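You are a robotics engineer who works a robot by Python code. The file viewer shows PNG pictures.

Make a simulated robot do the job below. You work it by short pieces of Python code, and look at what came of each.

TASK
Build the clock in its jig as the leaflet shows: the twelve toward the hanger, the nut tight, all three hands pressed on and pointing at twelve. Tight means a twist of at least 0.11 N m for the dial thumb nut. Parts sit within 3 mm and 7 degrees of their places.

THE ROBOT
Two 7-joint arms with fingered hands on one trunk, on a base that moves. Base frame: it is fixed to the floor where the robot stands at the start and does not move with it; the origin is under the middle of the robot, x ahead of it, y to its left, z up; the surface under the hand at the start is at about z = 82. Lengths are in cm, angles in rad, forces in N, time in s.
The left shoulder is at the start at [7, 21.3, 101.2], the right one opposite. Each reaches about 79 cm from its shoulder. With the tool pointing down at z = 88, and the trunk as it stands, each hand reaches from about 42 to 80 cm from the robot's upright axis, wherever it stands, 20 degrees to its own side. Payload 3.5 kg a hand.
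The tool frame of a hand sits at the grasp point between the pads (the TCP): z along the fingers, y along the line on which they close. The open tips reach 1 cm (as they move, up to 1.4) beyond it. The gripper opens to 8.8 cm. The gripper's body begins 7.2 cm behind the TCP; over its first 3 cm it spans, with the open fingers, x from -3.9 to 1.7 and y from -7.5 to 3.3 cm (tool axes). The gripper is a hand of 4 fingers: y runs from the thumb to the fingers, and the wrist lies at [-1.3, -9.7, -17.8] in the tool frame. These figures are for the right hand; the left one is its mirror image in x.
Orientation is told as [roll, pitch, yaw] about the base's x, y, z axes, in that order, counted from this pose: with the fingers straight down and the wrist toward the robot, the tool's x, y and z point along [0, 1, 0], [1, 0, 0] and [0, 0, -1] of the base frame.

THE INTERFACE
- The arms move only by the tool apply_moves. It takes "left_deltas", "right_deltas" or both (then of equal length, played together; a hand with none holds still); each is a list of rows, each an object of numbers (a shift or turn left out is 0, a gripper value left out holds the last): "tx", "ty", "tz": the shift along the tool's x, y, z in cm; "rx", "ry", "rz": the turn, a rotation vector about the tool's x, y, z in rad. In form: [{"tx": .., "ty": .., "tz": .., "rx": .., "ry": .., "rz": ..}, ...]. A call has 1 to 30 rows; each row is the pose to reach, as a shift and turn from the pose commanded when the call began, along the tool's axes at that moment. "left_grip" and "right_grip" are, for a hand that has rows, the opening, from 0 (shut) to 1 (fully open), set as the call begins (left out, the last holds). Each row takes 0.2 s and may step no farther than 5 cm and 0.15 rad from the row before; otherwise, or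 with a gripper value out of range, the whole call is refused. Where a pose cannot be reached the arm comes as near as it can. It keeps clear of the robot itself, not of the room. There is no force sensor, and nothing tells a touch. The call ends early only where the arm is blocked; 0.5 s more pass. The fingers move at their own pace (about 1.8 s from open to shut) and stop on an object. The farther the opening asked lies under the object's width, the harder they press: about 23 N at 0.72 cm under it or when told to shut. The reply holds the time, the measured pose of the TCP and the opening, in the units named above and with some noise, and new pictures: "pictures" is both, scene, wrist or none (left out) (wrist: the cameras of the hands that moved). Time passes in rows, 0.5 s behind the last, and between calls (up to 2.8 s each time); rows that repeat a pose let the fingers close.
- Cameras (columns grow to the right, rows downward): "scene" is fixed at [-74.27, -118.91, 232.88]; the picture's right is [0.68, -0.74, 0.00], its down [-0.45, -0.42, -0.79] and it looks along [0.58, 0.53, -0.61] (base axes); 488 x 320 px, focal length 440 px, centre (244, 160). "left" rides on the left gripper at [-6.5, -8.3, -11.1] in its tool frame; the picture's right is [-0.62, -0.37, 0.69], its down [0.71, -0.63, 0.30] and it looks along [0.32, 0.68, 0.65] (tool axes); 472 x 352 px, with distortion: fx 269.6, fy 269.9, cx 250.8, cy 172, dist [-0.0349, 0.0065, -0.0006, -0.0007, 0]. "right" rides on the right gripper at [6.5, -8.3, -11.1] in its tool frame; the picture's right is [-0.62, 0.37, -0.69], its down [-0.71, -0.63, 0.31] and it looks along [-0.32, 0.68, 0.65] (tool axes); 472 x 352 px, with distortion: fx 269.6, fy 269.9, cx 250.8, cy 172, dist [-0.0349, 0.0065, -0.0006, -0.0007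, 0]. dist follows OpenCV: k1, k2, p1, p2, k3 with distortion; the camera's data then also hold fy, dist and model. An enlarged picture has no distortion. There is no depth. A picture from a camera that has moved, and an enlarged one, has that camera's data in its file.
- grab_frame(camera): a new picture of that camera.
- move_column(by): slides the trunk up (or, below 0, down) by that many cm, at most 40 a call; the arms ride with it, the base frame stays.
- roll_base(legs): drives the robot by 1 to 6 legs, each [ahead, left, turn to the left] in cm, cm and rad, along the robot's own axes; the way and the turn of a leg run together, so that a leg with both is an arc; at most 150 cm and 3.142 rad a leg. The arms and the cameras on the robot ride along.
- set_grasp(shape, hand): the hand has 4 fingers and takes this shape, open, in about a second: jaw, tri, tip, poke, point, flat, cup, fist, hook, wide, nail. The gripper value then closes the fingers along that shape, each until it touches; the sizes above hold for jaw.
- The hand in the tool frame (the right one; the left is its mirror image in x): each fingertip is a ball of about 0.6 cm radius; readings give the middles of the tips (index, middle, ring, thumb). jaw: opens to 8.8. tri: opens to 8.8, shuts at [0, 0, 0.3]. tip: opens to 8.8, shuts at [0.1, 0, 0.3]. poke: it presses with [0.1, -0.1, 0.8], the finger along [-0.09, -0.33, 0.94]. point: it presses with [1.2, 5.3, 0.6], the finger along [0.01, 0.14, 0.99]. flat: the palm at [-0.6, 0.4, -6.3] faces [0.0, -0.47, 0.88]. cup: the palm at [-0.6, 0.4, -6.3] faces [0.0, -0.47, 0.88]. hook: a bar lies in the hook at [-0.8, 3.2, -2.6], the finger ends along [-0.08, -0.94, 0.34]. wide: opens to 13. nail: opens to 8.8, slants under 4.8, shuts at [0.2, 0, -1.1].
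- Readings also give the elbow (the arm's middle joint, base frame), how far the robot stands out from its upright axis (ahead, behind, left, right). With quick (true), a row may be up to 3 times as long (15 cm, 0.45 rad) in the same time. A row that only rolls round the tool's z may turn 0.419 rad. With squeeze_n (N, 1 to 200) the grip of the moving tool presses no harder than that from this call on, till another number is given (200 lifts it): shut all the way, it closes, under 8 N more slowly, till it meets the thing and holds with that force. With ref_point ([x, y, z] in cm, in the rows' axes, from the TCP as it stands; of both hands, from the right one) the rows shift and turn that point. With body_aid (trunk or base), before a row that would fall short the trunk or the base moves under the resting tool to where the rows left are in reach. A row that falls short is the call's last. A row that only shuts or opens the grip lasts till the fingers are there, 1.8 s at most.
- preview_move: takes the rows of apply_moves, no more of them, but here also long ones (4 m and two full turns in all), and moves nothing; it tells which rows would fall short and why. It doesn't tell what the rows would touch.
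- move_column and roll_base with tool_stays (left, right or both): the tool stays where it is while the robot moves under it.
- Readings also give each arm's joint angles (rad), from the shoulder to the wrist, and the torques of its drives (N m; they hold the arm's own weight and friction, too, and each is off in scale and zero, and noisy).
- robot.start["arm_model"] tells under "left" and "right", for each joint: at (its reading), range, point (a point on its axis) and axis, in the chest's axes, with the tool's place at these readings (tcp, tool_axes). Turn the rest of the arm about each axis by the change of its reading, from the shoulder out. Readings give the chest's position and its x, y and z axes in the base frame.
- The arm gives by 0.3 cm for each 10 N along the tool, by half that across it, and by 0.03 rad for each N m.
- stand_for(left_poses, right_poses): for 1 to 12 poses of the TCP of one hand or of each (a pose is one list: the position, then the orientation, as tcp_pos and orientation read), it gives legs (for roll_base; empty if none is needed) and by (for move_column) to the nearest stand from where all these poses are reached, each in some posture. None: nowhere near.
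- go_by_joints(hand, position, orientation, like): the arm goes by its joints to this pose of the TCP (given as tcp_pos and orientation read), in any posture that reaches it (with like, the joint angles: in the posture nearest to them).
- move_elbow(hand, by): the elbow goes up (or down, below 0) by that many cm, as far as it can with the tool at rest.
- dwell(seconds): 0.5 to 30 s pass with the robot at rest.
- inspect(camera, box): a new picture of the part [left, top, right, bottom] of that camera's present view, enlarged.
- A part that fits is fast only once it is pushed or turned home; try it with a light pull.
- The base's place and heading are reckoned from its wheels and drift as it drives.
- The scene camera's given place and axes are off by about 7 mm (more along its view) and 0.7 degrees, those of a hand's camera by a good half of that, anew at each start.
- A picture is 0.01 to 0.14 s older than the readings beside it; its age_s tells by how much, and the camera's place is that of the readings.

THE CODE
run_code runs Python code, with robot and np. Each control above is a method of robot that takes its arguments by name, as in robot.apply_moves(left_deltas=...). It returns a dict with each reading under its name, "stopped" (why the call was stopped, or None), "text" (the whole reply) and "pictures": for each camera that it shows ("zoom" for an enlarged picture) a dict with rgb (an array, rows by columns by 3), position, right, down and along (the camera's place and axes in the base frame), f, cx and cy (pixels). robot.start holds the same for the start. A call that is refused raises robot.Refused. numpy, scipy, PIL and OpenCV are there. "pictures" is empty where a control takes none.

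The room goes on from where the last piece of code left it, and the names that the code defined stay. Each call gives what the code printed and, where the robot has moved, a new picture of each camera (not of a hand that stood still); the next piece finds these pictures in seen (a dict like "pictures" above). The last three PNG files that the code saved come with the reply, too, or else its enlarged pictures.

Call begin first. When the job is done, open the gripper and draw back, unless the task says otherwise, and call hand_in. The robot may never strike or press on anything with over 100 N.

Request:
begin()

```text
The code runs in /workdir/runs/start0.
time_s: 0.0
left_tcp_pos: [55.76, 6.46, 104.68]
left_orientation: [0.002, 0.001, 0.001]
left_opening: 8.77
left_shape: jaw
left_fingertips: [[-0.5, 4.87, 0.19], [0.88, 5.0, 0.31], [2.29, 5.06, 0.06], [-0.06, -5.06, 0.13]]
left_joint angles: [2.801, -0.066, 0.463, 1.515, 0.436, -0.632, 0.051]
left_joint torques: [6.98, 3.07, 0.46, -4.74, -0.17, 0.68, 0.13]
left_elbow: [19.26, 18.13, 128.08]
right_tcp_pos: [44.24, -36.35, 102.51]
right_orientation: [0.0, 0.002, 0.0]
right_opening: 8.76
right_shape: jaw
right_fingertips: [[0.47, 4.88, 0.19], [-0.92, 5.0, 0.32], [-2.29, 4.94, 0.03], [-0.01, -5.07, 0.12]]
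right_joint angles: [2.965, -0.106, -0.836, 1.955, -0.733, -0.48, -0.202]
right_joint torques: [5.35, -3.11, -1.56, -6.42, -0.2, 0.5, 0.02]
right_elbow: [13.83, -20.69, 129.96]
trunk travel left (down, up): [-57.5, 26.5]
robot x, y, heading: [0.51, -0.04, 0.001]
stands out: [62.2, 26.5, 26.9, 41.8]
chest position: [0.17, -0.16, 101.11]
chest axes: [[1.0, 0.0, -0.0025], [0.0, 1.0, 0.0008], [0.0025, -0.0008, 1.0]]
at 0 s; pictures: scene, right, left
```

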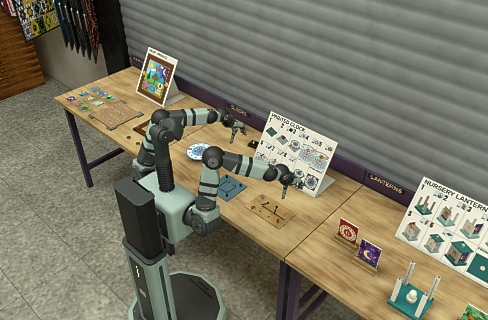

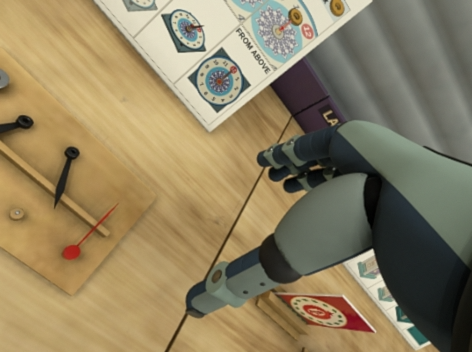

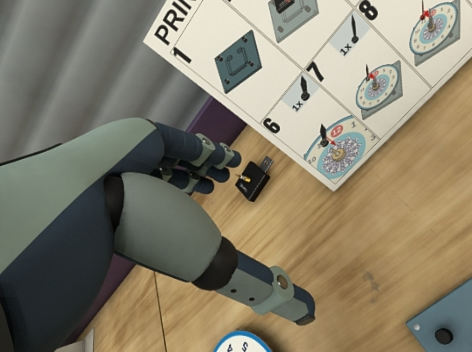

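```python
from PIL import Image
import json
print(robot.start.keys())
print(robot.start["arm_model"])
def save(p, name):
    Image.fromarray(np.asarray(p['rgb']).astype(np.uint8)).save(name)
r=robot.inspect(camera="scene", box=[255,105,345,200]); save(r['pictures']['zoom'],'a.png'); print(r['text']); print({k:v for k,v in r['pictures']['zoom'].items() if k!='rgb'}, r['pictures']['zoom']['rgb'].shape)
r=robot.inspect(camera="scene", box=[180,125,310,235]); save(r['pictures']['zoom'],'b.png')
```

```text
dict_keys(['stopped', 'text', 'time_s', 'left_tcp_pos', 'left_orientation', 'left_opening', 'left_shape', 'left_fingertips', 'left_joint angles', 'left_joint torques', 'left_elbow', 'right_tcp_pos', 'right_orientation', 'right_opening', 'right_shape', 'right_fingertips', 'right_joint angles', 'right_joint torques', 'right_elbow', 'trunk travel left (down, up)', 'robot x, y, heading', 'stands out', 'chest position', 'chest axes', 'pictures', 'arm_model'])
{'left': {'at': [2.80108, -0.06597, 0.46304, 1.51512, 0.43563, -0.63216, 0.05079], 'range': [[-1.15192, 2.96706], [-0.40143, 2.56563], [-2.56563, 2.56563], [0.03491, 2.51327], [-1.46608, 1.46608], [-2.00713, 2.00713], [-3.00197, 3.00197]], 'point': [[6.75, 14.62, 0.02], [6.75, 21.37, 0.02], [9.68, 20.79, 8.35], [18.93, 18.15, 26.86], [38.61, 8.09, 23.62], [45.54, 7.87, 21.55], [48.87, 7.87, 17.18]], 'axis': [[0.0, -1.0, 0.0008], [-0.9434, 0.0003, 0.3316], [-0.3309, 0.0652, -0.9414], [0.441, 0.8927, -0.0932], [0.284, -0.0403, 0.958], [-0.0404, -0.9987, -0.03], [-0.605, 0.0006, 0.7962]], 'slides': [False, False, False, False, False, False, False], 'tcp': [55.3, 6.6, 3.81], 'tool_axes': [[0.0, 1.0, -0.0007], [1.0, 0.0, 0.004], [0.004, -0.0007, -1.0]]}, 'right': {'at': [2.96462, -0.10681, -0.83636, 1.95564, -0.73251, -0.47944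, -0.20228], 'range': [[-1.15192, 2.96706], [-0.40143, 2.56563], [-2.56563, 2.56563], [0.03491, 2.51327], [-1.46608, 1.46608], [-2.00713, 2.00713], [-3.00197, 3.00197]], 'point': [[6.75, -14.46, 0.04], [6.75, -21.21, 0.05], [8.28, -20.26, 8.72], [13.79, -20.18, 28.83], [27.39, -36.74, 22.49], [33.87, -37.42, 19.36], [37.2, -37.42, 14.98]], 'axis': [[0.0, -1.0, 0.0008], [0.9848, -0.0001, -0.1737], [0.1727, 0.1074, 0.9791], [0.7186, 0.6661, -0.1998], [-0.4129, 0.1775, -0.8933], [-0.1601, -0.9797, -0.1207], [0.605, -0.0008, -0.7963]], 'slides': [False, False, False, False, False, False, False], 'tcp': [43.63, -36.17, 1.62], 'tool_axes': [[0.0001, 1.0, -0.0009], [1.0, -0.0001, 0.0039], [0.0039, -0.0009, -1.0]]}}
3.37 times; it has an f, cx and cy of its own
{'position': array([ -74.27, -118.91,  232.88]), 'right': array([ 0.6776, -0.7354,  0.    ]), 'down': array([-0.4518, -0.4163, -0.7891]), 'along': array([ 0.5803,  0.5347, -0.6143]), 'f': 1480.7, 'cx': 55.4, 'cy': 185.3, 'age_s': 0.016} (320, 488, 3)
at 0 s; pictures: a.png, b.png
```

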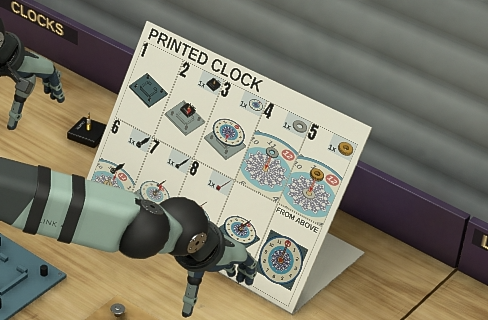

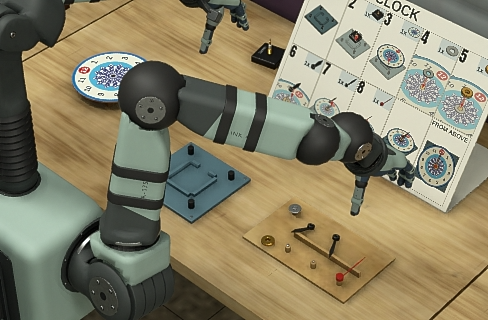

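```python
import cv2
from scipy.spatial.transform import Rotation as Rot
def zoom(cam, box, name=None, up=2):
    r=robot.inspect(camera=cam, box=box); p=r['pictures']['zoom']
    if name:
        im=Image.fromarray(np.asarray(p['rgb']).astype(np.uint8))
        im.resize((im.width*up, im.height*up), Image.LANCZOS).save(name)
    return p
p=zoom("scene",[262,110,342,162],'a.png')
p=zoom("left",[140,0,472,200],'b.png')
p=zoom("right",[0,60,200,300],'c.png')
print({k:v for k,v in robot.start['pictures']['right'].items() if k!='rgb'})
```

```text
{'position': array([ 35.84, -29.78, 113.77]), 'right': array([ 0.3686, -0.6217,  0.6911]), 'down': array([-0.6313, -0.7132, -0.3047]), 'along': array([ 0.6823, -0.3239, -0.6553]), 'f': 269.6, 'cx': 250.8, 'cy': 172.0, 'fy': 269.9, 'dist': array([-0.0349,  0.0065, -0.0006, -0.0007,  0.    ]), 'model': 'radial', 'age_s': 0.043}
at 0 s; pictures: a.png, b.png, c.png
```

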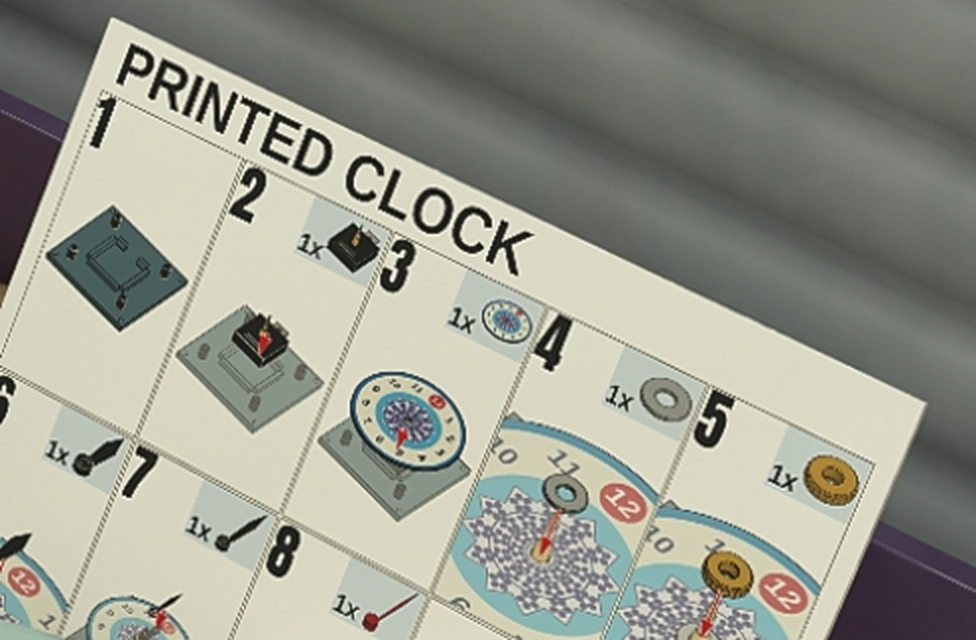

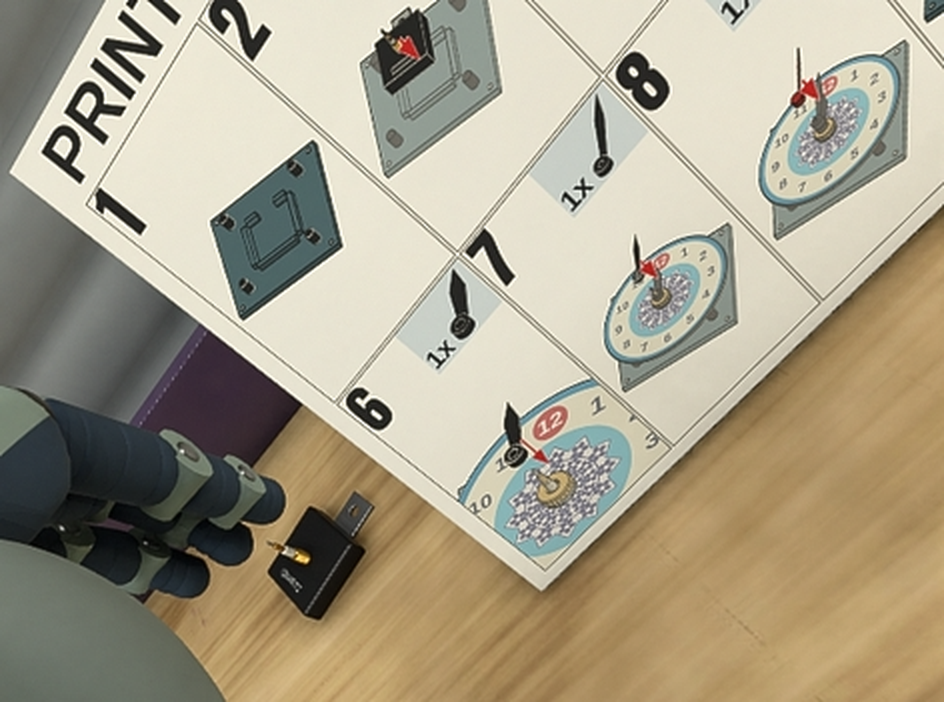

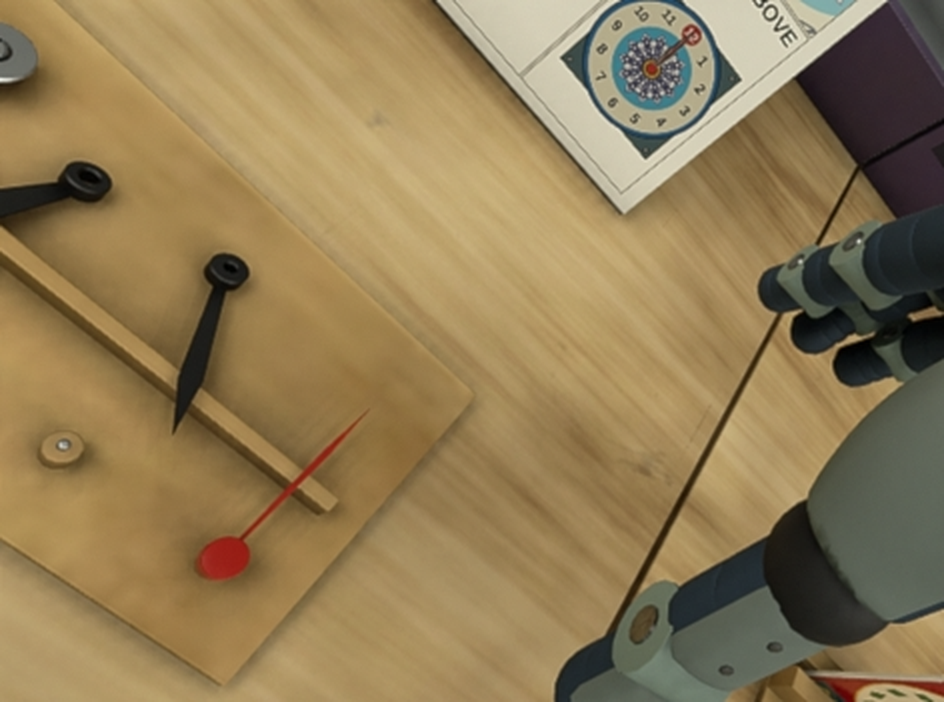

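```python
R0=np.array([[0,1,0],[1,0,0],[0,0,-1]],float).T
def ori2R(o): return Rot.from_euler('xyz',o).as_matrix()@R0
def R2ori(R): return Rot.from_matrix(R@R0.T).as_euler('xyz')
def ray(p,u,v):
    fx=p['f']; fy=p.get('fy',fx)
    if 'dist' in p and p['dist'] is not None:
        K=np.array([[fx,0,p['cx']],[0,fy,p['cy']],[0,0,1.]])
        x,y=cv2.undistortPoints(np.array([[[u,v]]],float),K,np.array(p['dist'],float))[0,0]
    else:
        x=(u-p['cx'])/fx; y=(v-p['cy'])/fy
    d=x*np.array(p['right'])+y*np.array(p['down'])+np.array(p['along'])
    return np.array(p['position'],float), d/np.linalg.norm(d)
def onz(p,u,v,z):
    o,d=ray(p,u,v); return o+d*(z-o[2])/d[2]
def proj(p,X):
    X=np.atleast_2d(np.array(X,float))-np.array(p['position'])
    c=np.stack([X@np.array(p['right']),X@np.array(p['down']),X@np.array(p['along'])],1)
    x=c[:,0]/c[:,2]; y=c[:,1]/c[:,2]
    if 'dist' in p and p['dist'] is not None:
        k1,k2,p1,p2,k3=p['dist']; r2=x*x+y*y; k=1+k1*r2+k2*r2*r2+k3*r2**3
        x,y=x*k+2*p1*x*y+p2*(r2+2*x*x), y*k+p1*(r2+2*y*y)+2*p2*x*y
    return np.stack([x*p['f']+p['cx'], y*p.get('fy',p['f'])+p['cy']],1)
def tri(obs):
    A=np.zeros((3,3)); b=np.zeros(3); rs=[]
    for p,u,v in obs:
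        o,d=ray(p,u,v); M=np.eye(3)-np.outer(d,d); A+=M; b+=M@o; rs.append((o,M))
    X=np.linalg.solve(A,b)
    return X,[round(float(np.linalg.norm(M@(X-o))),3) for o,M in rs]
np.set_printoptions(precision=3,suppress=True,linewidth=160)
S=robot.start['pictures']
for n,uv in dict(dial=(200,152),jig=(230,187),mov=(254,144),tray=(268,210),leafBL=(262,161),leafBR=(313,198)).items():
    print(n,onz(S['scene'],*uv,82))
print('mov',onz(S['left'],252,182,83), 'leafBL',onz(S['left'],335,190,82),'jig corner',onz(S['left'],406,323,82),'dial edge',onz(S['left'],243,332,84))
print('sec',onz(S['right'],71,252,83),'min',onz(S['right'],72,153,83),'hr',onz(S['right'],24,122,83),'washer',onz(S['right'],0,79,83),'leafBR',onz(S['right'],209,131,82))
print(tri([(S['scene'],254,144),(S['left'],252,182)]))
```

```text
dial [56.682 35.98  82.   ]
jig [46.607  2.326 82.   ]
mov [83.458 18.454 82.   ]
tray [ 47.005 -23.074  82.   ]
leafBL [74.387  4.43  82.   ]
leafBR [ 68.893 -34.179  82.   ]
mov [79.833 16.977 83.   ] leafBL [67.435  6.635 82.   ] jig corner [50.414  9.955 82.   ] dial edge [59.828 29.941 84.   ]
sec [ 41.964 -32.76   83.   ] min [ 49.276 -25.729  83.   ] hr [ 48.358 -20.87   83.   ] washer [ 49.932 -16.471  83.   ] leafBR [ 67.826 -35.057  82.   ]
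(array([81.388, 17.341, 82.721]), [0.918, 0.918])
at 0 s; pictures: none, as the robot has not moved
```

```python
last={}
def upd(r):
    for k,v in r.items():
        if k not in('pictures','text'): last[k]=v
    return r
upd(robot.start)
def meas(h): return np.array(last[h+'_tcp_pos'],float), ori2R(last[h+'_orientation'])
L=[];
for i in range(8):
    r=upd(robot.dwell(seconds=0.5)); L.append(r['left_tcp_pos']+r['left_orientation']+r['right_tcp_pos']+r['right_orientation'])
L=np.array(L); print(L.mean(0)); print(L.std(0))
print(r['text'])
print(onz(S['scene'],285,262,82), onz(S['scene'],56,99,82),onz(S['scene'],362,184,82))
r=robot.preview_move(left_deltas=[{'ty':24,'tx':10,'tz':19}]); print(r['text'])
print(robot.stand_for(left_poses=[[80,17,84,0,0,0],[46,2,85,0,0,0]])['text'])
```

```text
[ 55.781   6.429 104.819   0.003   0.001   0.001  44.281 -36.36  102.521   0.002   0.002   0.   ]
[0.003 0.003 0.003 0.    0.    0.    0.003 0.    0.003 0.    0.    0.   ]
time_s: 4.1
left_tcp_pos: [55.78, 6.43, 104.82]
left_orientation: [0.003, 0.001, 0.001]
left_opening: 8.77
left_shape: jaw
left_fingertips: [[-0.5, 4.87, 0.19], [0.88, 5.0, 0.31], [2.29, 5.06, 0.06], [-0.06, -5.06, 0.13]]
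left_joint angles: [2.8, -0.068, 0.463, 1.51, 0.436, -0.635, 0.049]
left_joint torques: [7.05, 3.62, 0.86, -4.97, -0.17, 0.66, 0.15]
left_elbow: [19.33, 17.89, 127.97]
right_tcp_pos: [44.28, -36.36, 102.52]
right_orientation: [0.002, 0.002, 0.0]
right_opening: 8.76
right_shape: jaw
right_fingertips: [[0.47, 4.88, 0.19], [-0.92, 5.0, 0.32], [-2.29, 4.94, 0.03], [-0.01, -5.07, 0.12]]
right_joint angles: [2.964, -0.105, -0.836, 1.953, -0.733, -0.482, -0.201]
right_joint torques: [5.37, -3.17, -1.56, -6.37, -0.21, 0.47, 0.02]
right_elbow: [14.07, -20.17, 130.09]
trunk travel left (down, up): [-57.5, 26.5]
robot x, y, heading: [0.51, -0.04, 0.001]
stands out: [62.3, 26.5, 26.9, 41.8]
chest position: [0.17, -0.16, 101.11]
chest axes: [[1.0, 0.0, -0.0025], [0.0, 1.0, 0.0008], [0.0025, -0.0008, 1.0]]
[ 27.655 -48.991  82.   ] [ 31.3   152.173  82.   ] [ 95.003 -46.71   82.   ]
left hand would fall short: row 1 (row 1: the arm is stretched; short by 5.5 cm and 0.0 rad; no clear posture reaches the last pose from here; it does with the base 10.0 cm ahead and 0.0 to the left; with body_aid the robot looks for a place from which the rows are in reach)
left fingertips at the last pose, as now bent (base frame): [[84.6, 16.0, 85.6], [84.7, 17.4, 85.5], [84.7, 18.8, 85.8], [74.7, 16.5, 85.7]]
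legs: [[15.0, 0.0, 0.0], [0.0, 0.0, -0.262]]
by: 20.0
at 4 s; pictures: scene
```

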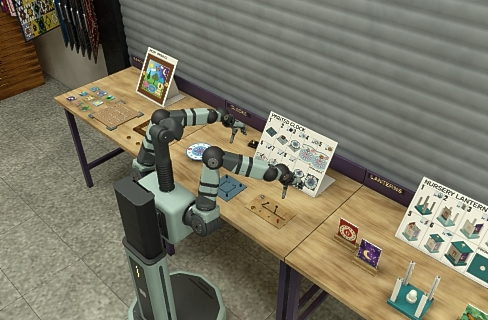

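```python
cmd={h:meas(h) for h in('left','right')}
CAM={}
for h in('left','right'):
    p=S[h]; P=np.array(robot.start[h+'_tcp_pos']); R=ori2R(robot.start[h+'_orientation'])
    CAM[h]=(R.T@(p['position']-P), R.T@np.stack([p['right'],p['down'],p['along']],1))
    print(h,CAM[h])
def mkrows(h,poses,frm=None):
    P0,Rc=frm or cmd[h]; rows=[]
    for P,R in poses:
        t=Rc.T@(np.array(P,float)-P0); rv=Rot.from_matrix(Rc.T@R).as_rotvec()
        rows.append(dict(zip(('tx','ty','tz','rx','ry','rz'),[float(x) for x in np.r_[t,rv]])))
    return rows
def interp(A,B,step=3.0,rstep=0.11):
    (P0,Ra),(P1,Rb)=A,B; P1=np.array(P1,float)
    rv=Rot.from_matrix(Ra.T@Rb).as_rotvec()
    n=max(1,int(np.ceil(max(np.linalg.norm(P1-P0)/step,np.linalg.norm(rv)/rstep)-1e-9)))
    return [(P0+(P1-P0)*k/n, Ra@Rot.from_rotvec(rv*k/n).as_matrix()) for k in range(1,n+1)]
def asR(o,h):
    if o is None: return cmd[h][1]
    o=np.array(o,float); return o if o.shape==(3,3) else ori2R(o)
def err(h):
    P,R=meas(h); return P-cmd[h][0], Rot.from_matrix(R@cmd[h][1].T).as_rotvec()
def play(h,poses,grip=None,quiet=False,**kw):
    r=None
    for i in range(0,len(poses),30):
        ch=poses[i:i+30]; a={h+'_deltas':mkrows(h,ch)}
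        if grip is not None and i==0: a[h+'_grip']=float(grip)
        r=upd(robot.apply_moves(**a,**kw))
        cmd[h]=(np.array(ch[-1][0],float),ch[-1][1])
        head=r['text'].split('time_s')[0].strip()
        if head: print('MSG:',head)
        if r['stopped']:
            print('STOPPED',r['stopped']); cmd[h]=meas(h); break
    if not quiet:
        e=err(h); print(h,'at',last[h+'_tcp_pos'],last[h+'_orientation'],'open',last[h+'_opening'],'err',e[0],e[1])
    return r
def move(h,P=None,o=None,step=3.0,rstep=0.11,hold=0,**kw):
    P=cmd[h][0] if P is None else np.array(P,float)
    ps=interp(cmd[h],(P,asR(o,h)),step,rstep); ps+= [ps[-1]]*hold
    return play(h,ps,**kw)
def rel(h,d,**kw): return move(h,cmd[h][0]+np.array(d,float),**kw)
def prev(h,P,o=None):
    r=robot.preview_move(**{h+'_deltas':mkrows(h,[(P,asR(o,h))])}); print(r['text'].split('\n')[0]); return r
def lookpose(h,X,o,dist,uv=None):
    R=asR(o,h); c,Rc=CAM[h]
    uv=uv or ((150,150) if h=='right' else (340,150))
    d=np.array([(uv[0]-250.8)/269.6,(uv[1]-172)/269.9,1.]); d/=np.linalg.norm(d)
    return np.array(X,float)-R@(c+Rc@d*dist)
def grab(cam,name=None,up=2):
    p=robot.grab_frame(camera=cam)['pictures'][cam]
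    if name:
        im=Image.fromarray(np.asarray(p['rgb']).astype(np.uint8)); im.resize((im.width*up,im.height*up),Image.LANCZOS).save(name)
    return p
for o in ([0,0.5,0],[0,0.3,0],[0,0.6,0.3]):
    P=lookpose('right',[46,-24,82],o,28); print(o,P); prev('right',P,o)
    P=lookpose('left',[46,2,82],o,28); print(o,P); prev('left',P,o)
```

```text
left (array([ -6.59 ,  -8.258, -11.065]), array([[-0.62 ,  0.715,  0.324],
       [-0.368, -0.629,  0.685],
       [ 0.693,  0.305,  0.653]]))
right (array([  6.57 ,  -8.423, -11.243]), array([[-0.622, -0.713, -0.324],
       [ 0.367, -0.631,  0.684],
       [-0.692,  0.306,  0.654]]))
[0, 0.5, 0] [ 45.413 -29.699  95.96 ]
every row is in reach
[0, 0.5, 0] [44.554  6.992 96.078]
every row is in reach
[0, 0.3, 0] [ 42.651 -29.699  95.565]
every row is in reach
[0, 0.3, 0] [41.786  6.992 95.51 ]
every row is in reach
[0, 0.6, 0.3] [ 48.457 -29.205  95.949]
every row is in reach
[0, 0.6, 0.3] [44.493  6.759 96.152]
every row is in reach
at 4 s; pictures: scene
```

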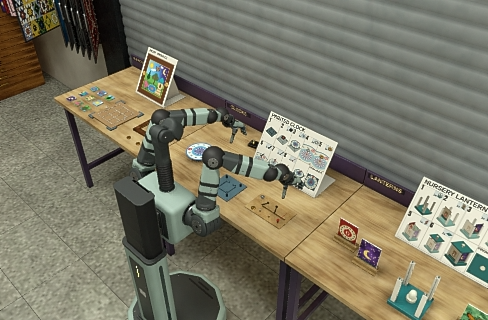

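```python
o=[0,0.5,0]
move('right',lookpose('right',[46,-24,82],o,29),o,hold=2)
move('left',lookpose('left',[46,2,82],o,29),o,hold=2)
V={}
V['tray1']=grab('right','a.png'); V['jig1']=grab('left','b.png')
print(last['left_elbow'],last['right_elbow'],last['chest position'])
```

```text
right at [45.03, -29.63, 97.15] [0.001, 0.5, 0.001] open 8.76 err [-0.29   0.038  0.194] [0.001 0.    0.001]
left at [44.46, 7.04, 96.96] [-0.001, 0.502, 0.0] open 8.77 err [ 0.027  0.105 -0.109] [-0.001  0.002  0.   ]
[19.7, 20.16, 127.62] [21.44, -18.42, 126.74] [0.21, -0.13, 101.1]
at 9 s; pictures: scene, right, left, a.png, b.png
```

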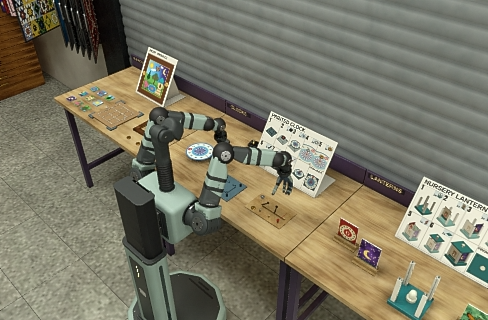

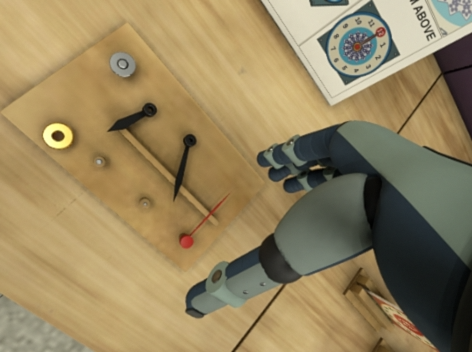

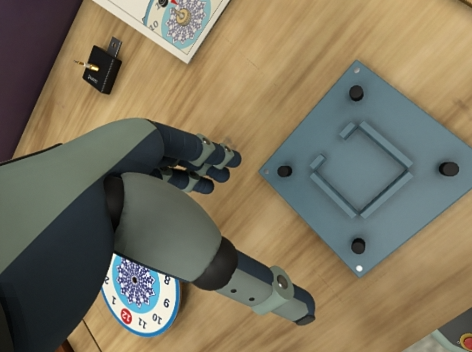

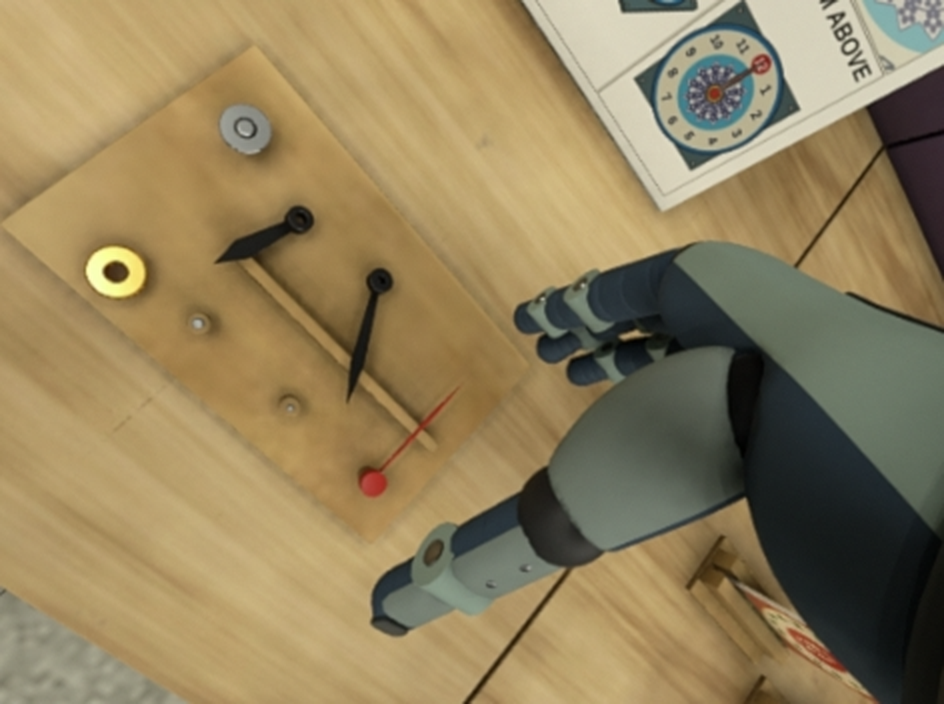

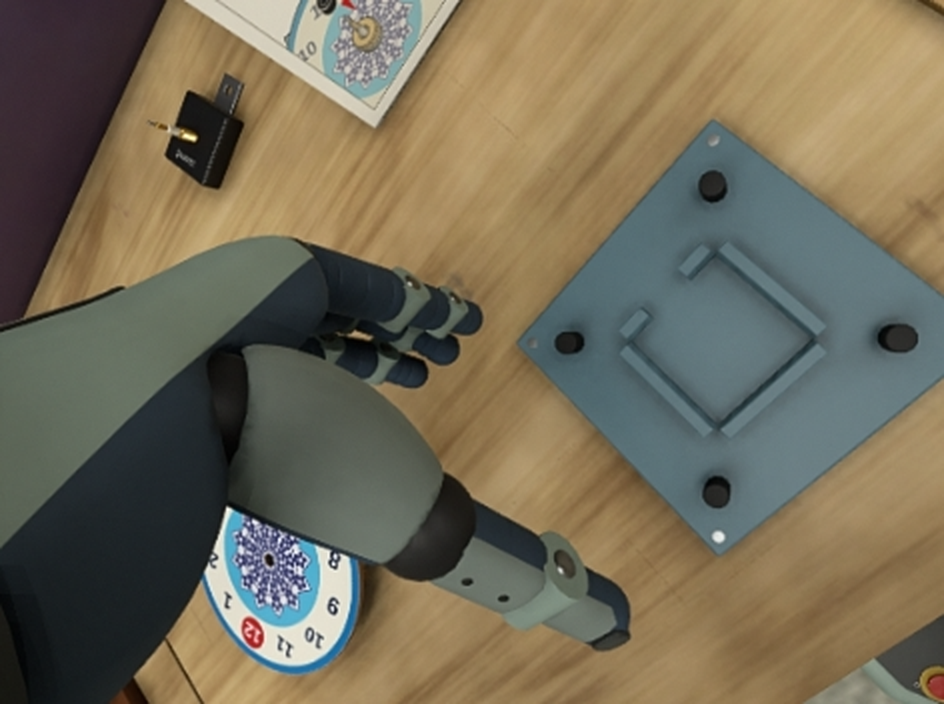

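```python
def snap(cam):
    upd(robot.dwell(seconds=0.5))
    p=robot.grab_frame(camera=cam); upd(p); q=dict(p['pictures'][cam]); q['tcp']=meas(cam); q['hand']=cam
    return q
views={'left':[],'right':[]}
plan=[([0,0.5,0],29),([0,0.2,0],28),([0.25,0.5,0],27),([0,0.4,0.6],28),([0,0.4,1.1],28),([-0.1,0.3,-0.4],28),([0.2,0.7,0.2],26),([0,0.0,0.3],30)]
for o,d in plan:
    P=lookpose('right',[46,-24,82],o,d); print(o,P,end=' '); prev('right',P,o)
for o,d in plan:
    o=[-o[0],o[1],-o[2]]
    P=lookpose('left',[45,2,82],o,d); print(o,P,end=' '); prev('left',P,o)
r=robot.grab_frame(camera='right'); print(r.keys())
```

```text
[0, 0.5, 0] [ 45.32  -29.668  96.956] every row is in reach
[0, 0.2, 0] [ 41.313 -29.699  95.163] every row is in reach
[0.25, 0.5, 0] [ 44.66  -32.308  93.417] every row is in reach
[0, 0.4, 0.6] [ 47.585 -29.82   95.832] every row is in reach
[0, 0.4, 1.1] [ 50.181 -28.348  95.832] every row is in reach
[-0.1, 0.3, -0.4] [ 41.311 -26.876  96.052] every row is in reach
[0.2, 0.7, 0.2] [ 48.621 -31.32   92.779] every row is in reach
[0, 0.0, 0.3] [ 39.713 -31.845  95.628] every row is in reach
[0, 0.5, 0] [43.433  6.935 97.069] every row is in reach
[0, 0.2, 0] [39.458  6.992 95.022] every row is in reach
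[-0.25, 0.5, 0] [42.914  9.576 93.695] every row is in reach
[0, 0.4, -0.6] [45.471  7.726 95.864] every row is in reach
[0, 0.4, -1.1] [48.158  6.799 95.864] every row is in reach
[0.1, 0.3, 0.4] [39.757  3.912 95.931] every row is in reach
[-0.2, 0.7, -0.2] [46.822  8.771 93.166] every row is in reach
[0, 0.0, -0.3] [37.67   9.373 95.285] every row is in reach
dict_keys(['stopped', 'text', 'taken', 'pictures'])
at 9 s; pictures: scene
```

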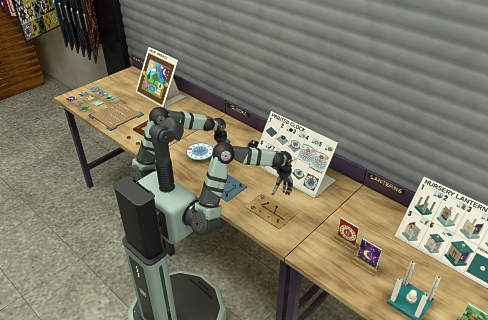

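```python
def snap(cam):
    upd(robot.dwell(seconds=0.5))
    p=robot.grab_frame(camera=cam); q=dict(p['pictures'][cam]); q['tcp']=meas(cam); q['hand']=cam
    return q
def zsnap(cam,box):
    q=dict(robot.inspect(camera=cam,box=[int(b) for b in box])['pictures']['zoom']); q['tcp']=meas(cam) if cam!='scene' else None; q['hand']=cam
    return q
zv={'left':[],'right':[]}
for o,d in plan:
    move('right',lookpose('right',[46,-24,82],o,d+1),o,hold=1)
    views['right'].append(snap('right')); zv['right'].append(zsnap('right',[10,45,290,254]))
move('right',[44,-32,100],[0,0.3,0])
for o,d in plan:
    o=[-o[0],o[1],-o[2]]
    move('left',lookpose('left',[45,2,82],o,d+1),o,hold=1)
    views['left'].append(snap('left')); zv['left'].append(zsnap('left',[200,45,472,248]))
def sheet(ps,name,cols=4,s=1.0):
    ims=[np.asarray(p['rgb'] if isinstance(p,dict) else p).astype(np.uint8) for p in ps]
    h=max(i.shape[0] for i in ims); w=max(i.shape[1] for i in ims); rows=(len(ims)+cols-1)//cols
    out=np.zeros((h*rows,w*cols,3),np.uint8)
    for k,i in enumerate(ims): out[(k//cols)*h:(k//cols)*h+i.shape[0],(k%cols)*w:(k%cols)*w+i.shape[1]]=i
    im=Image.fromarray(out)
    if s!=1: im=im.resize((int(im.width*s),int(im.height*s)),Image.LANCZOS)
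    im.save(name)
sheet(views['right'],'a.png'); sheet(views['left'],'b.png')
```

```text
right at [45.0, -29.68, 97.91] [0.001, 0.5, 0.001] open 8.76 err [-0.228 -0.044 -0.041] [0.001 0.    0.001]
right at [40.81, -29.57, 96.12] [-0.004, 0.198, 0.002] open 8.76 err [-0.121  0.098  0.033] [-0.004 -0.002  0.003]
right at [44.26, -32.35, 94.44] [0.247, 0.502, -0.002] open 8.76 err [-0.298  0.133  0.043] [-0.003  0.002 -0.001]
right at [47.18, -29.75, 96.8] [-0.001, 0.398, 0.603] open 8.76 err [-0.23   0.153 -0.013] [ 0.    -0.002  0.003]
right at [49.74, -28.35, 96.79] [0.0, 0.4, 1.101] open 8.76 err [-0.327  0.154 -0.023] [-0.     0.     0.001]
right at [40.89, -26.64, 96.96] [-0.1, 0.299, -0.405] open 8.76 err [-0.198  0.018 -0.042] [-0.    -0.001 -0.005]
right at [48.52, -31.51, 93.81] [0.194, 0.695, 0.196] open 8.76 err [-0.226 -0.078  0.045] [-0.004 -0.006 -0.   ]
right at [38.8, -31.99, 96.47] [0.001, 0.0, 0.297] open 8.76 err [-0.37  -0.01   0.013] [ 0.001  0.    -0.003]
right at [43.63, -31.97, 100.02] [0.0, 0.298, 0.001] open 8.76 err [-0.37  0.03  0.02] [ 0.    -0.002  0.001]
left at [43.3, 6.97, 97.82] [-0.003, 0.501, 0.0] open 8.77 err [-0.012  0.093 -0.24 ] [-0.003  0.001  0.001]
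left at [39.08, 7.1, 95.92] [-0.004, 0.2, -0.002] open 8.79 err [ 0.031  0.165 -0.013] [-0.004  0.    -0.001]
left at [42.85, 9.85, 94.69] [-0.255, 0.499, -0.002] open 8.79 err [0.062 0.128 0.014] [-0.004 -0.001  0.   ]
left at [45.27, 7.92, 96.8] [0.0, 0.399, -0.599] open 8.79 err [ 0.013  0.117 -0.038] [-0.001 -0.001  0.001]
left at [47.93, 6.98, 96.82] [-0.001, 0.399, -1.101] open 8.79 err [-0.078  0.011 -0.018] [-0.001  0.    -0.001]
left at [39.48, 3.66, 96.72] [0.101, 0.299, 0.4] open 8.79 err [-0.038 -0.001 -0.149] [ 0.001 -0.001 -0.   ]
left at [46.79, 8.85, 94.06] [-0.205, 0.697, -0.212] open 8.79 err [-0.127 -0.01  -0.097] [-0.004 -0.002 -0.009]
left at [36.97, 9.51, 96.03] [-0.006, -0.002, -0.304] open 8.79 err [-0.128  0.02  -0.066] [-0.006 -0.    -0.004]
at 48 s; pictures: scene, right, left, a.png, b.png
```

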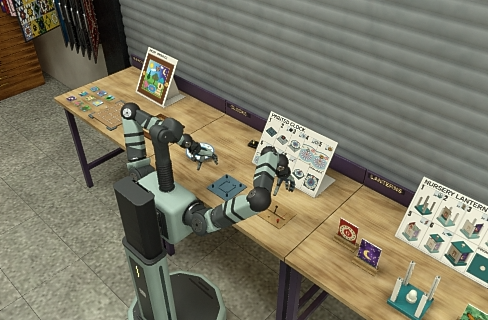

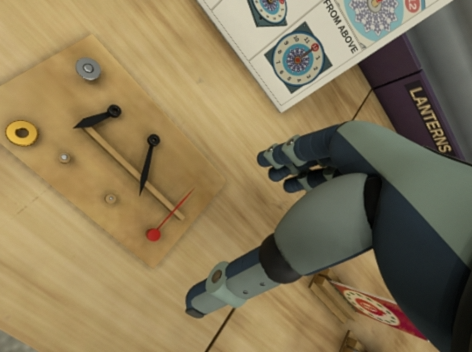

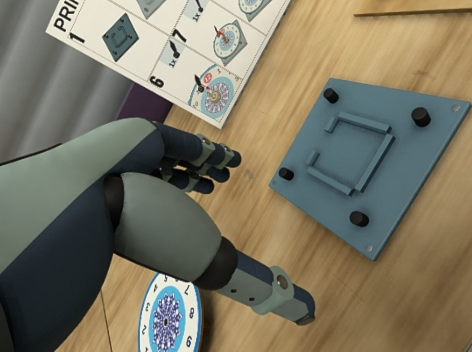

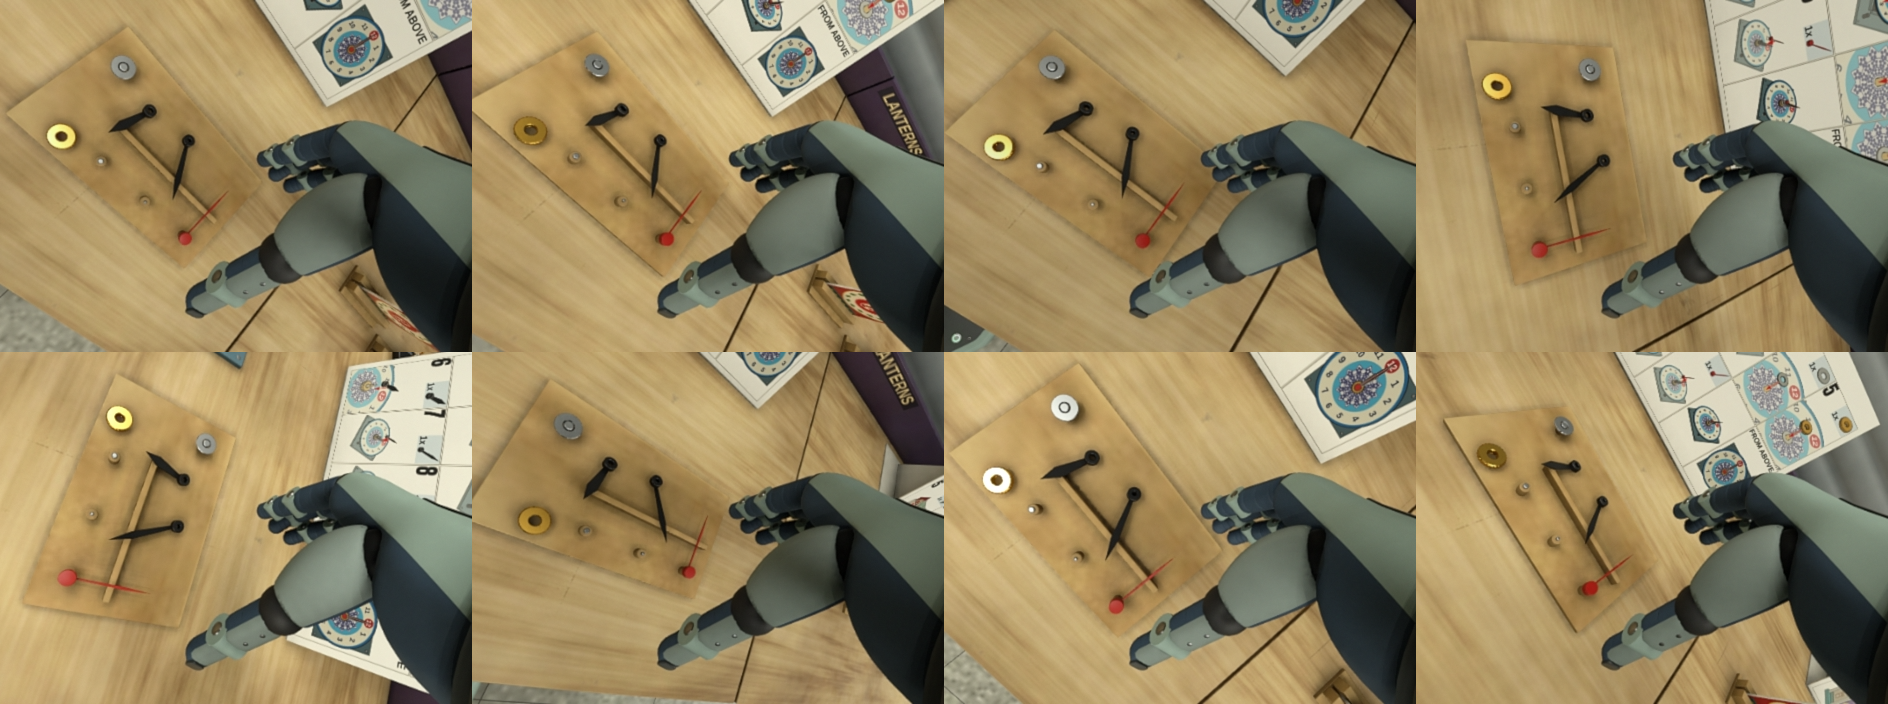

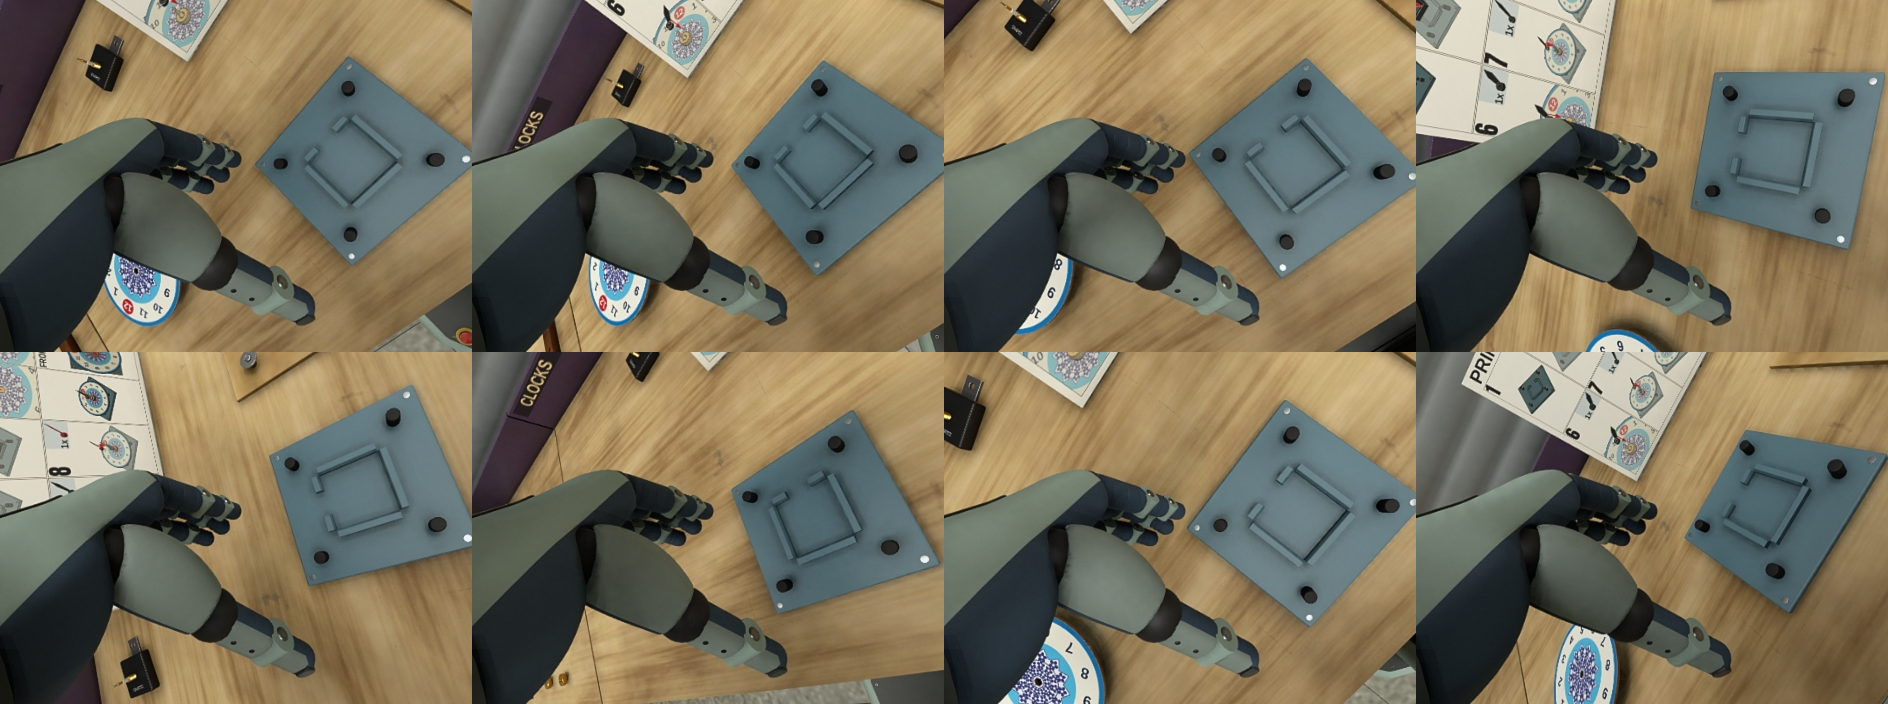

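```python
from scipy.optimize import least_squares
def handmask(h):
    m=np.ones((352,472),np.uint8)*255
    poly=np.array([[252,150],[300,128],[345,115],[400,125],[472,150],[472,352],[395,352],[372,258],[305,282],[195,326],[178,300],[205,262],[255,240],[275,205],[262,180]])
    if h=='left': poly=poly.copy(); poly[:,0]=501-poly[:,0]; poly[poly[:,0]<35,0]=0
    cv2.fillPoly(m,[poly],0); return cv2.erode(m,np.ones((7,7),np.uint8))
def norm_xy(p,uv):
    uv=np.array(uv,float).reshape(-1,2)
    if p.get('dist') is not None:
        K=np.array([[p['f'],0,p['cx']],[0,p.get('fy',p['f']),p['cy']],[0,0,1.]])
        return cv2.undistortPoints(uv.reshape(-1,1,2),K,np.array(p['dist'],float)).reshape(-1,2)
    return (uv-[p['cx'],p['cy']])/p['f']
def Rcam(p): return np.stack([p['right'],p['down'],p['along']],1)
def ortho(p,x0,x1,y0,y1,z,s,mask=None,interp_=cv2.INTER_CUBIC):
    # picture: up = +x, left = +y
    H=int(round((x1-x0)*s)); W=int(round((y1-y0)*s))
    vv,uu=np.mgrid[0:H,0:W]
    X=np.stack([x1-vv/s,y1-uu/s,np.full(uu.shape,z,float)],-1).reshape(-1,3)
    uv=proj(p,X).reshape(H,W,2).astype(np.float32)
    beh=((X-p['position'])@p['along']).reshape(H,W)<1; uv[beh]=-100
    im=cv2.remap(np.asarray(p['rgb']).astype(np.uint8),uv[...,0],uv[...,1],interp_)
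    if mask is not None: return im,cv2.remap(mask,uv[...,0],uv[...,1],cv2.INTER_NEAREST)
    return im
def tracks(h,box,s=12):
    vs=views[h]; m=handmask(h); O=[ortho(p,*box,82.3,s,m) for p in vs]
    G=[]
    for im,mm in O:
        g=cv2.cvtColor(im,cv2.COLOR_RGB2GRAY).astype(np.float32); g=cv2.GaussianBlur(g,(0,0),1.0); G.append(g)
    T=[]; w=12; sr=16
    for ref in (0,3,6):
        mm=cv2.erode(O[ref][1],np.ones((2*w+5,2*w+5),np.uint8),borderValue=0)
        pts=cv2.goodFeaturesToTrack(G[ref],150,0.002,10,mask=mm,blockSize=9).reshape(-1,2).astype(int)
        for u,v in pts:
            if min(u,v)<w+sr or v+w+sr>=G[0].shape[0] or u+w+sr>=G[0].shape[1]: continue
            t=G[ref][v-w:v+w+1,u-w:u+w+1]; ob=[]
            for k in range(len(vs)):
                c=cv2.matchTemplate(G[k][v-w-sr:v+w+sr+1,u-w-sr:u+w+sr+1],t,cv2.TM_CCOEFF_NORMED)
                _,mx,_,(a,b)=cv2.minMaxLoc(c)
                if mx<0.88 or a in(0,2*sr) or b in(0,2*sr): continue
                uu,vv=u+a-sr,v+b-sr
                if O[k][1][vv-w:vv+w+1,uu-w:uu+w+1].min()==0: continue
                da=0.5*(c[b,a-1]-c[b,a+1])/(c[b,a-1]-2*mx+c[b,a+1]); db=0.5*(c[b-1,a]-c[b+1,a])/(c[b-1,a]-2*mx+c[b+1,a])
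                X=[box[1]-(vv+db)/s,box[3]-(uu+da)/s,82.3]
                ob.append((k,norm_xy(vs[k],proj(vs[k],X))[0]))
            if len(ob)>=4: T.append(ob)
    return T
def corr(p,x):
    Rc=Rcam(p); q=dict(p); R2=Rc@Rot.from_rotvec(x[3:6]).as_matrix()
    q['position']=p['position']+Rc@x[:3]; q['right'],q['down'],q['along']=R2.T
    return q
def resid(x,vs,T,ret=False):
    cs=[corr(p,x) for p in vs]; Rs=[Rcam(c) for c in cs]; out=[]; Xs=[]
    for ob in T:
        A=np.zeros((3,3)); b=np.zeros(3)
        for k,xy in ob:
            d=Rs[k]@np.r_[xy,1]; d/=np.linalg.norm(d); M=np.eye(3)-np.outer(d,d); A+=M; b+=M@cs[k]['position']
        X=np.linalg.solve(A,b); Xs.append(X); e=[]
        for k,xy in ob:
            c=Rs[k].T@(X-cs[k]['position']); e+=list((c[:2]/c[2]-xy)*270)
        out.append(np.array(e))
    if ret: return out,np.array(Xs)
    return np.concatenate(out+[x[:3]/0.4*0.3,x[3:]/0.007*0.3])
CAL={}; TR={}
for h,box in(('right',(30,66,-48,-4)),('left',(30,66,-14,24))):
    T=tracks(h,box); x=np.zeros(6)
    print(h,len(T),'before',np.median(np.abs(resid(x,views[h],T))))
    for it in range(2):
        s_=least_squares(resid,x,args=(views[h],T),loss='soft_l1',f_scale=0.3,x_scale=[1,1,1,.02,.02,.02]); x=s_.x
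        e,Xs=resid(x,views[h],T,True); rm=np.array([np.sqrt((a**2).mean()) for a in e])
        T=[t for t,r_ in zip(T,rm) if r_<np.percentile(rm,70)]
        print(x,np.median(np.abs(s_.fun)),len(T))
    CAL[h]=x; TR[h]=T
    e,Xs=resid(x,views[h],T,True); print(np.sort(Xs[:,2]).round(2))
```

```text
right 188 before 1.3313378812212608
[ 0.483  0.134 -2.206 -0.02   0.     0.013] 0.46770578724779865 131
[ 0.436  0.15  -2.366 -0.022  0.003  0.018] 0.37776472382694687 91
[81.84 81.85 82.21 82.29 82.3  82.34 82.34 82.38 82.39 82.44 82.44 82.44 82.45 82.46 82.47 82.61 82.95 82.99 82.99 83.   83.   83.02 83.03 83.03 83.04 83.05
 83.06 83.06 83.12 83.17 83.18 83.19 83.2  83.2  83.24 83.24 83.25 83.25 83.27 83.28 83.28 83.3  83.31 83.33 83.33 83.34 83.36 83.38 83.38 83.43 83.43 83.43
 83.44 83.47 83.51 83.55 83.57 83.59 83.59 83.71 83.73 83.73 83.75 83.75 83.75 83.77 83.77 83.8  83.8  83.8  83.81 83.82 83.83 83.84 83.88 83.88 83.9  83.9
 83.93 83.94 83.96 83.96 83.99 84.   84.03 84.04 84.07 84.07 84.09 84.12 84.33]
left 176 before 1.1537974087711371
[-0.508  0.27  -3.152 -0.023  0.002 -0.047] 0.5977122548451219 123
[-0.437  0.188 -2.631 -0.024  0.005 -0.047] 0.5149362850700325 86
[81.75 81.87 81.88 81.88 81.88 81.9  81.94 81.95 81.95 81.95 81.98 81.98 81.98 81.98 81.98 81.99 81.99 82.01 82.01 82.03 82.03 82.03 82.03 82.04 82.04 82.06
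 82.06 82.09 82.09 82.11 82.12 82.13 82.13 82.13 82.14 82.14 82.15 82.16 82.17 82.17 82.18 82.2  82.2  82.22 82.22 82.24 82.25 82.26 82.27 82.27 82.29 82.31
 82.75 82.94 82.95 82.95 82.97 83.   83.01 83.01 83.02 83.09 83.1  83.11 83.2  83.2  83.22 83.28 83.33 83.39 83.39 83.39 83.41 83.41 83.44 83.47 83.48 83.54
 83.57 83.58 83.64 83.69 83.81 84.04 84.1  84.17]
at 48 s; pictures: none, as the robot has not moved
```

```python
for h in('left','right'):
    for p in views[h]:
        P,R=p['tcp']; print(h,R.T@(p['position']-P), Rot.from_matrix(CAM[h][1].T@R.T@Rcam(p)).as_rotvec(), p['age_s'])
sheet([ortho(p,34,58,-10,14,82.5,19) for p in views['left']],'a.png')
sheet([ortho(p,34,58,-38,-10,82.5,16) for p in views['right']],'b.png')
```

```text
left [ -6.72   -8.407 -11.224] [-0.003 -0.001  0.003] 0.03
left [ -6.515  -8.28  -11.121] [-0.002 -0.     0.001] 0.036
left [ -6.644  -8.42  -10.968] [-0.003  0.002  0.001] 0.042
left [ -6.661  -8.242 -11.256] [-0.002 -0.    -0.   ] 0.049
left [ -6.591  -8.228 -11.091] [-0.001  0.003 -0.   ] 0.039
left [ -6.63   -8.257 -11.061] [-0.005  0.002  0.   ] 0.019
left [ -6.632  -8.189 -11.069] [-0.     0.001 -0.   ] 0.043
left [ -6.605  -8.258 -11.017] [-0.001  0.001 -0.001] 0.034
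right [  6.673  -8.572 -11.297] [ 0.002  0.001 -0.001] 0.029
right [  6.697  -8.471 -11.227] [-0.002 -0.001 -0.001] 0.019
right [  6.415  -8.458 -11.3  ] [ 0.001  0.001 -0.001] 0.025
right [  6.62   -8.46  -11.203] [-0.001  0.001 -0.003] 0.033
right [  6.502  -8.463 -11.245] [-0.002  0.001 -0.002] 0.023
right [  6.442  -8.414 -11.38 ] [-0.002 -0.001 -0.001] 0.045
right [  6.543  -8.513 -11.105] [-0.001  0.    -0.002] 0.032
right [  6.336  -8.252 -11.217] [-0.002  0.002 -0.   ] 0.024
at 48 s; pictures: a.png, b.png
```

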